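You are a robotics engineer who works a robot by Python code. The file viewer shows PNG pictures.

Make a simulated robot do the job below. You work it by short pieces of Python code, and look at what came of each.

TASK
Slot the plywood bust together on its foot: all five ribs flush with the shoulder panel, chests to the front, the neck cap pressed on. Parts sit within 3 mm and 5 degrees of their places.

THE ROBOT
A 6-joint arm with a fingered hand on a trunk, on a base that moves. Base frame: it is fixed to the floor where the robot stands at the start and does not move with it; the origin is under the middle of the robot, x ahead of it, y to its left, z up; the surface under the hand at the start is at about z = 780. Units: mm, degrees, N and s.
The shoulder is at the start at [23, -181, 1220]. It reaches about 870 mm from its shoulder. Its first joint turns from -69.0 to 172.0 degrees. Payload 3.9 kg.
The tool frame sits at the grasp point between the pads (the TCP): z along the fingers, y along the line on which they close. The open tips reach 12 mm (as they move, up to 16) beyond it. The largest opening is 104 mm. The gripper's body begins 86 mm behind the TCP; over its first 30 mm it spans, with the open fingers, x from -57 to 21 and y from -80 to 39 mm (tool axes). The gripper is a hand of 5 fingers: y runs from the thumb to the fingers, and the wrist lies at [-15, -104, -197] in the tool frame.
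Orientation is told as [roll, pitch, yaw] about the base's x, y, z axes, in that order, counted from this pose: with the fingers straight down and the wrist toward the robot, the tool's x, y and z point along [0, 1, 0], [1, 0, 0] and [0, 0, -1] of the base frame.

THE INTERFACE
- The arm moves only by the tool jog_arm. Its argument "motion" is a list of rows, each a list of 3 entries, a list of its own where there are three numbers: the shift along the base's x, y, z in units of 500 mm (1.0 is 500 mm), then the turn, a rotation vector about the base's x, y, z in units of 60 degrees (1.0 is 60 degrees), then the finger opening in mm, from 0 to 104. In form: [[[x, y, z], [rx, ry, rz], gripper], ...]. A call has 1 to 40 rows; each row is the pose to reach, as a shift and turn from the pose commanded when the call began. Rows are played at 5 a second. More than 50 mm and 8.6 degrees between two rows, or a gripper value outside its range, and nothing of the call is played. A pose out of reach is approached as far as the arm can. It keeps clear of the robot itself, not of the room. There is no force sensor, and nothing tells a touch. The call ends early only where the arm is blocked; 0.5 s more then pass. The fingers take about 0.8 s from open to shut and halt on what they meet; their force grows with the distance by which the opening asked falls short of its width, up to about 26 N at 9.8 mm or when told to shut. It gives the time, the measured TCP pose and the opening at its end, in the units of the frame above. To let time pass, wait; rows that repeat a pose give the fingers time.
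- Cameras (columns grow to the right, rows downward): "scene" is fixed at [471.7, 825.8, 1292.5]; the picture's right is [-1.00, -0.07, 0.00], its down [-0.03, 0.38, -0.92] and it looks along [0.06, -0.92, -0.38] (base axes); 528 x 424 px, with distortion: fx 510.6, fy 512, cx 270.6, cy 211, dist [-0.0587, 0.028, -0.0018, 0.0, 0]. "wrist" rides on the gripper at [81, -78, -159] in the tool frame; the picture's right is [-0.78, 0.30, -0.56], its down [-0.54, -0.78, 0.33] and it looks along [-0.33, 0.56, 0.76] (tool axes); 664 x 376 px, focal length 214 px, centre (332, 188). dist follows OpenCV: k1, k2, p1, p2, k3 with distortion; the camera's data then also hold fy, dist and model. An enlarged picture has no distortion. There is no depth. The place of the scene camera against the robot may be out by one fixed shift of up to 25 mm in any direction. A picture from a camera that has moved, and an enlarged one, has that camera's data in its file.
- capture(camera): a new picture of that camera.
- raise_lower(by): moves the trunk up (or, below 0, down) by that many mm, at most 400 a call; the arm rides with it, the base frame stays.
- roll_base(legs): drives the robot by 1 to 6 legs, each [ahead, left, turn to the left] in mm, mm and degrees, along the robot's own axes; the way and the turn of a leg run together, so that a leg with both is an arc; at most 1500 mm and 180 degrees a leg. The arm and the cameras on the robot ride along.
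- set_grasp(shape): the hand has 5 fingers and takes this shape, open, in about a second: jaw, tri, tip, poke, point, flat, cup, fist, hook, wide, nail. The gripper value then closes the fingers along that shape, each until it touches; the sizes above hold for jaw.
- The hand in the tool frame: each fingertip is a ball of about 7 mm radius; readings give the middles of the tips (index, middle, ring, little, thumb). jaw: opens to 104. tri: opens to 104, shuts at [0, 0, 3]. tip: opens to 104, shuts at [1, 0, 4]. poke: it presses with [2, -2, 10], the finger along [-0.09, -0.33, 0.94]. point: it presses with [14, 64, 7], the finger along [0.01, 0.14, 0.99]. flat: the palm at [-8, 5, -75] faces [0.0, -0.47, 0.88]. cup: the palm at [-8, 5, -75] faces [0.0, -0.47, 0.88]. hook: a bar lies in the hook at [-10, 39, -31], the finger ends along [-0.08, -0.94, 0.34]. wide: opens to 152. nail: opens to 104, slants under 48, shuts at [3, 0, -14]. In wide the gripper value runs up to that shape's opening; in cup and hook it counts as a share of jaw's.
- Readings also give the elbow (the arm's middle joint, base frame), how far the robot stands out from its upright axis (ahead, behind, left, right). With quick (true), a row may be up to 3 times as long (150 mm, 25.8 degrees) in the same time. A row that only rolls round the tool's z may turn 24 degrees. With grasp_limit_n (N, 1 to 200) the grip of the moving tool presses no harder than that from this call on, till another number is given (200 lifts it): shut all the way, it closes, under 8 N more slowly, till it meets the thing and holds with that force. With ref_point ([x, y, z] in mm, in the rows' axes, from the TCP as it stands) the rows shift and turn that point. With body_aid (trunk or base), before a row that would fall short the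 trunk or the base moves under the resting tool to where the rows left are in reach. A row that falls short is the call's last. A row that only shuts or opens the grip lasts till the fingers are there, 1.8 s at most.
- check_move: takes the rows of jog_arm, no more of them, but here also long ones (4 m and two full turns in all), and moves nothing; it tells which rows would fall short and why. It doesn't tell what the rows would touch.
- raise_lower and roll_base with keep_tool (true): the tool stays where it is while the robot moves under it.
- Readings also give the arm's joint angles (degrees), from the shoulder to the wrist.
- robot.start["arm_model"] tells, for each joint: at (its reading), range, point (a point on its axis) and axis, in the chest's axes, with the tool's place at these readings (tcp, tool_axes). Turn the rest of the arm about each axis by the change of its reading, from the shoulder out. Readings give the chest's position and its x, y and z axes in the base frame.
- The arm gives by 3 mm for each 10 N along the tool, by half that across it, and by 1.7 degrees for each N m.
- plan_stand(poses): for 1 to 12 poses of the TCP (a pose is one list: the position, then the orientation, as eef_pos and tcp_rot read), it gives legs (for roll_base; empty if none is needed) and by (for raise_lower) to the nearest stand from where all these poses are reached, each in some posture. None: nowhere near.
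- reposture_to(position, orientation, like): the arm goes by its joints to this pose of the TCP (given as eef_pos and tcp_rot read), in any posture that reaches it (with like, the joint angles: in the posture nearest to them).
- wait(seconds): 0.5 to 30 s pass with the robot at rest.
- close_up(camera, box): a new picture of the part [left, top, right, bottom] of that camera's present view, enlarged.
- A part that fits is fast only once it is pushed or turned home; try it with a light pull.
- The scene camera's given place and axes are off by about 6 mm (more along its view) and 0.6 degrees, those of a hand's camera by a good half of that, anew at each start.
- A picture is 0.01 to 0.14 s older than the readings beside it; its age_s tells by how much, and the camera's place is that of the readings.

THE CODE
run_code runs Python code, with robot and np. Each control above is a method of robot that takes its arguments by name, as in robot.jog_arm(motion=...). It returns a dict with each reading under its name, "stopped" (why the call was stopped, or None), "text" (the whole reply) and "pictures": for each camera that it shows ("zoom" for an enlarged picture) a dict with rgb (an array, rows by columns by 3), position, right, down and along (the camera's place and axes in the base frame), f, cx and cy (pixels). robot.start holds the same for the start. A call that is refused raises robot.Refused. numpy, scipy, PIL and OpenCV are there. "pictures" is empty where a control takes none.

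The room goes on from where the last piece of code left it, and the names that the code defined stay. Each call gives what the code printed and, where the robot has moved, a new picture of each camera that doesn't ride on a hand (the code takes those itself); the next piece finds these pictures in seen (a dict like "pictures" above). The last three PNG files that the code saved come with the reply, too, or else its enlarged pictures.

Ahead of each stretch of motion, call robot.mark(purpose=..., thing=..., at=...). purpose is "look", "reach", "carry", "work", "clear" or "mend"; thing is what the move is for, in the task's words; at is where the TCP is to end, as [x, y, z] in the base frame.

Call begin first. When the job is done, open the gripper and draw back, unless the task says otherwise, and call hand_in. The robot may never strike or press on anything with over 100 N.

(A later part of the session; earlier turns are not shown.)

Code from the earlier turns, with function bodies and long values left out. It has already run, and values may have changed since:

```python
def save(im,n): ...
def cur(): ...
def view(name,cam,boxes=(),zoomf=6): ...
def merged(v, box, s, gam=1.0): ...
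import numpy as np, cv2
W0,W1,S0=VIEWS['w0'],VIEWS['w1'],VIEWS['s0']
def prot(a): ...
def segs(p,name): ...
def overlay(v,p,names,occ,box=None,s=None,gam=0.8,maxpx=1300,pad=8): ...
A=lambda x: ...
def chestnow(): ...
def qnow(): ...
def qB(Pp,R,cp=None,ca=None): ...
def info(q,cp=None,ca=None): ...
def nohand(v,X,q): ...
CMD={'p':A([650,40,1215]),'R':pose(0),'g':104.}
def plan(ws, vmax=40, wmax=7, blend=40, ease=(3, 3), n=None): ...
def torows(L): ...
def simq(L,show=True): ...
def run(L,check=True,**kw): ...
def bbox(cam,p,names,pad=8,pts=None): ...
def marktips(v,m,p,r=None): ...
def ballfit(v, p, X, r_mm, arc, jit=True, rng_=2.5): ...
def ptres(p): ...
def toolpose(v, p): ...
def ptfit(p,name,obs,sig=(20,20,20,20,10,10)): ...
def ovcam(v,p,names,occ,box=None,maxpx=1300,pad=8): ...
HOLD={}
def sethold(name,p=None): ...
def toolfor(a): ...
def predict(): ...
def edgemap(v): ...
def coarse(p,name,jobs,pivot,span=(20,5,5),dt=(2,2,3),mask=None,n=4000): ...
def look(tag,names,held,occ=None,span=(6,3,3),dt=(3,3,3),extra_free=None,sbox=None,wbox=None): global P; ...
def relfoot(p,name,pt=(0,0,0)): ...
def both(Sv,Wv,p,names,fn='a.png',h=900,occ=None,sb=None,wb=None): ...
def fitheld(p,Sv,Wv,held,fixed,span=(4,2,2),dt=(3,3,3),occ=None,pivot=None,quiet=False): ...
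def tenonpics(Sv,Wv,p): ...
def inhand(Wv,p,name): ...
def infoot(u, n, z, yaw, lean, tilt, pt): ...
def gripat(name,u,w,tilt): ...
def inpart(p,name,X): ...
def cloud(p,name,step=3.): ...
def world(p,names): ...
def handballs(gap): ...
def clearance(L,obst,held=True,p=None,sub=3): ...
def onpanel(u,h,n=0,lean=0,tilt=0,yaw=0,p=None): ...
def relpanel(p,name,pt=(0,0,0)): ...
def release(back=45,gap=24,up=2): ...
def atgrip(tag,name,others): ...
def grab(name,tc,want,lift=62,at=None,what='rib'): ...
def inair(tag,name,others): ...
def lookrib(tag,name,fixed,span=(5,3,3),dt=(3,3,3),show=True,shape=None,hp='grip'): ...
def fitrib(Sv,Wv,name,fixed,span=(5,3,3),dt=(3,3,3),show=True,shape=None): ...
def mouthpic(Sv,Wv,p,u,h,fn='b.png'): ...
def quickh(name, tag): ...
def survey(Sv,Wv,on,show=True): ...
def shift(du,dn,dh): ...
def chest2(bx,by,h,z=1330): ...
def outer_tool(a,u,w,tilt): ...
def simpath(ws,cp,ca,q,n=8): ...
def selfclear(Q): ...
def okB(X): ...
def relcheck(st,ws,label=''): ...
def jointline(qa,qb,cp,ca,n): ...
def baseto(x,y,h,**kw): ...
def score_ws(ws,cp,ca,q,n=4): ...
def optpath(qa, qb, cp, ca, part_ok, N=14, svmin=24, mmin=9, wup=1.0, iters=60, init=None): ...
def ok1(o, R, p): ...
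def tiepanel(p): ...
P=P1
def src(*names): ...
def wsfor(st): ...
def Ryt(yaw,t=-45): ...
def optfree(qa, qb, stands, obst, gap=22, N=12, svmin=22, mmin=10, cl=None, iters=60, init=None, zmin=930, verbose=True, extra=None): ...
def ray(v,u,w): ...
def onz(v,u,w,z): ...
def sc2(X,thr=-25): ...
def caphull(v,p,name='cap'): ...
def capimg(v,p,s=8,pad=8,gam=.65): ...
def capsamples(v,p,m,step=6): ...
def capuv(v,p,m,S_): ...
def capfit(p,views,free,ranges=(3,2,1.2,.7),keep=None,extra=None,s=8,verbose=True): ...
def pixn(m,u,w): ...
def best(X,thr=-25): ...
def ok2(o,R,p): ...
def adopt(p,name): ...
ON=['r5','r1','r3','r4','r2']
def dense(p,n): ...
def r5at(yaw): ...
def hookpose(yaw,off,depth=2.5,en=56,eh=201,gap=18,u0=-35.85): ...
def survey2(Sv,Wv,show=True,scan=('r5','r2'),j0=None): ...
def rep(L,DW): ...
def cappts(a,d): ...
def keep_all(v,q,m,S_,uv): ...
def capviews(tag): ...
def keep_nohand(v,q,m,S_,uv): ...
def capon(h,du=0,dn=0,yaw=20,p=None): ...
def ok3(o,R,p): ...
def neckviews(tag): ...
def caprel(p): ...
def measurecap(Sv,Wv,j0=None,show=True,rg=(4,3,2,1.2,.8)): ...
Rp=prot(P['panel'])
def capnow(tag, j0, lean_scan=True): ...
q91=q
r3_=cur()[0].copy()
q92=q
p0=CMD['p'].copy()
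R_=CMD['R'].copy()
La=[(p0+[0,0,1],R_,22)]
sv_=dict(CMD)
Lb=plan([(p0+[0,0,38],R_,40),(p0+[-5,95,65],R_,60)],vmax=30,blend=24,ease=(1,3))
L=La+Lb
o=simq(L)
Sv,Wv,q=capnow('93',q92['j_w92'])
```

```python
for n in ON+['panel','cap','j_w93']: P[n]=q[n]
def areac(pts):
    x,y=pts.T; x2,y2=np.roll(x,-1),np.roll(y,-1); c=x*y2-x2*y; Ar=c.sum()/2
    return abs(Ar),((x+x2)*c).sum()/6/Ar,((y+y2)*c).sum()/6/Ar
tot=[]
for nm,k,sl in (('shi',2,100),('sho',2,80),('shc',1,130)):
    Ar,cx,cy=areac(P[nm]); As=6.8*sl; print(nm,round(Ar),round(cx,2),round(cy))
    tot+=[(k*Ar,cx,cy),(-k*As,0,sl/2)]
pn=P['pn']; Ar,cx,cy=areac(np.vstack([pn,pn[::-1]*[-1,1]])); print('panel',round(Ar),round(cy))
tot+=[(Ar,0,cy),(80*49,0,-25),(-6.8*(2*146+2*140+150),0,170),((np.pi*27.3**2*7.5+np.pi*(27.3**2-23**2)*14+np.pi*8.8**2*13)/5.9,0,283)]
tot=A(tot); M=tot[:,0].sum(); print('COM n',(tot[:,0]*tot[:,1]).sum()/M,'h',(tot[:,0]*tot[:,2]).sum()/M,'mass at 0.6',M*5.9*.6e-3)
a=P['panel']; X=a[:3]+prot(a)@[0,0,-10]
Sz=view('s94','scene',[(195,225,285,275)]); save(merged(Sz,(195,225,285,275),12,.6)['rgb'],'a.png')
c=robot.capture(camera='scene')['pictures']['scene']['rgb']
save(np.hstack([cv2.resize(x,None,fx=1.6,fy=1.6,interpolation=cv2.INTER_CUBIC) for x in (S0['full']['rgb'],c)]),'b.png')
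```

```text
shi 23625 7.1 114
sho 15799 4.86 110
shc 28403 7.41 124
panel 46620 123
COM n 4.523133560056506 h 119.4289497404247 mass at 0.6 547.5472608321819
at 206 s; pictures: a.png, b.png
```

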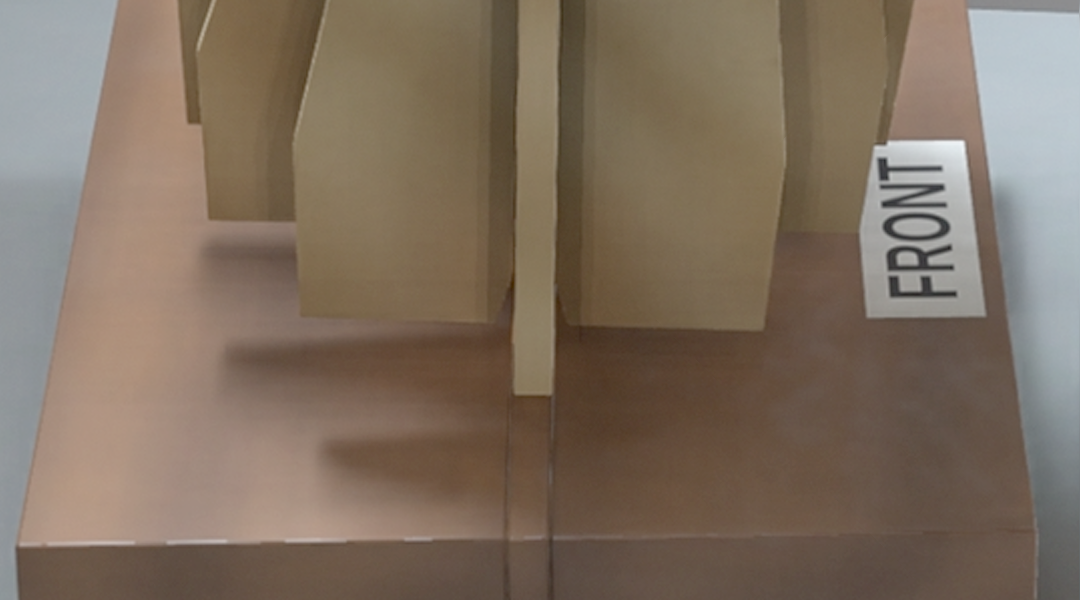

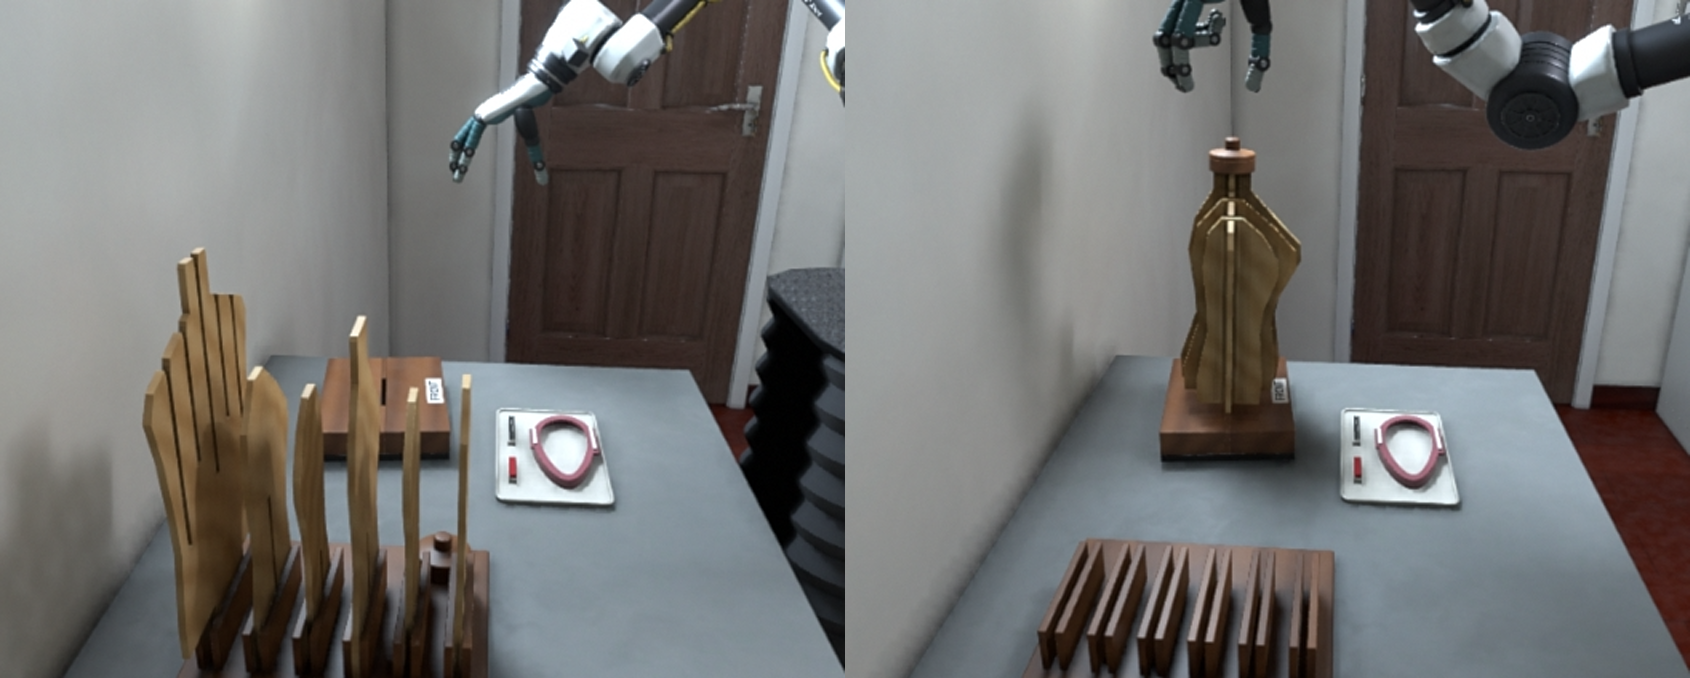

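Request:
hand_in()

```text
Handed in.
```

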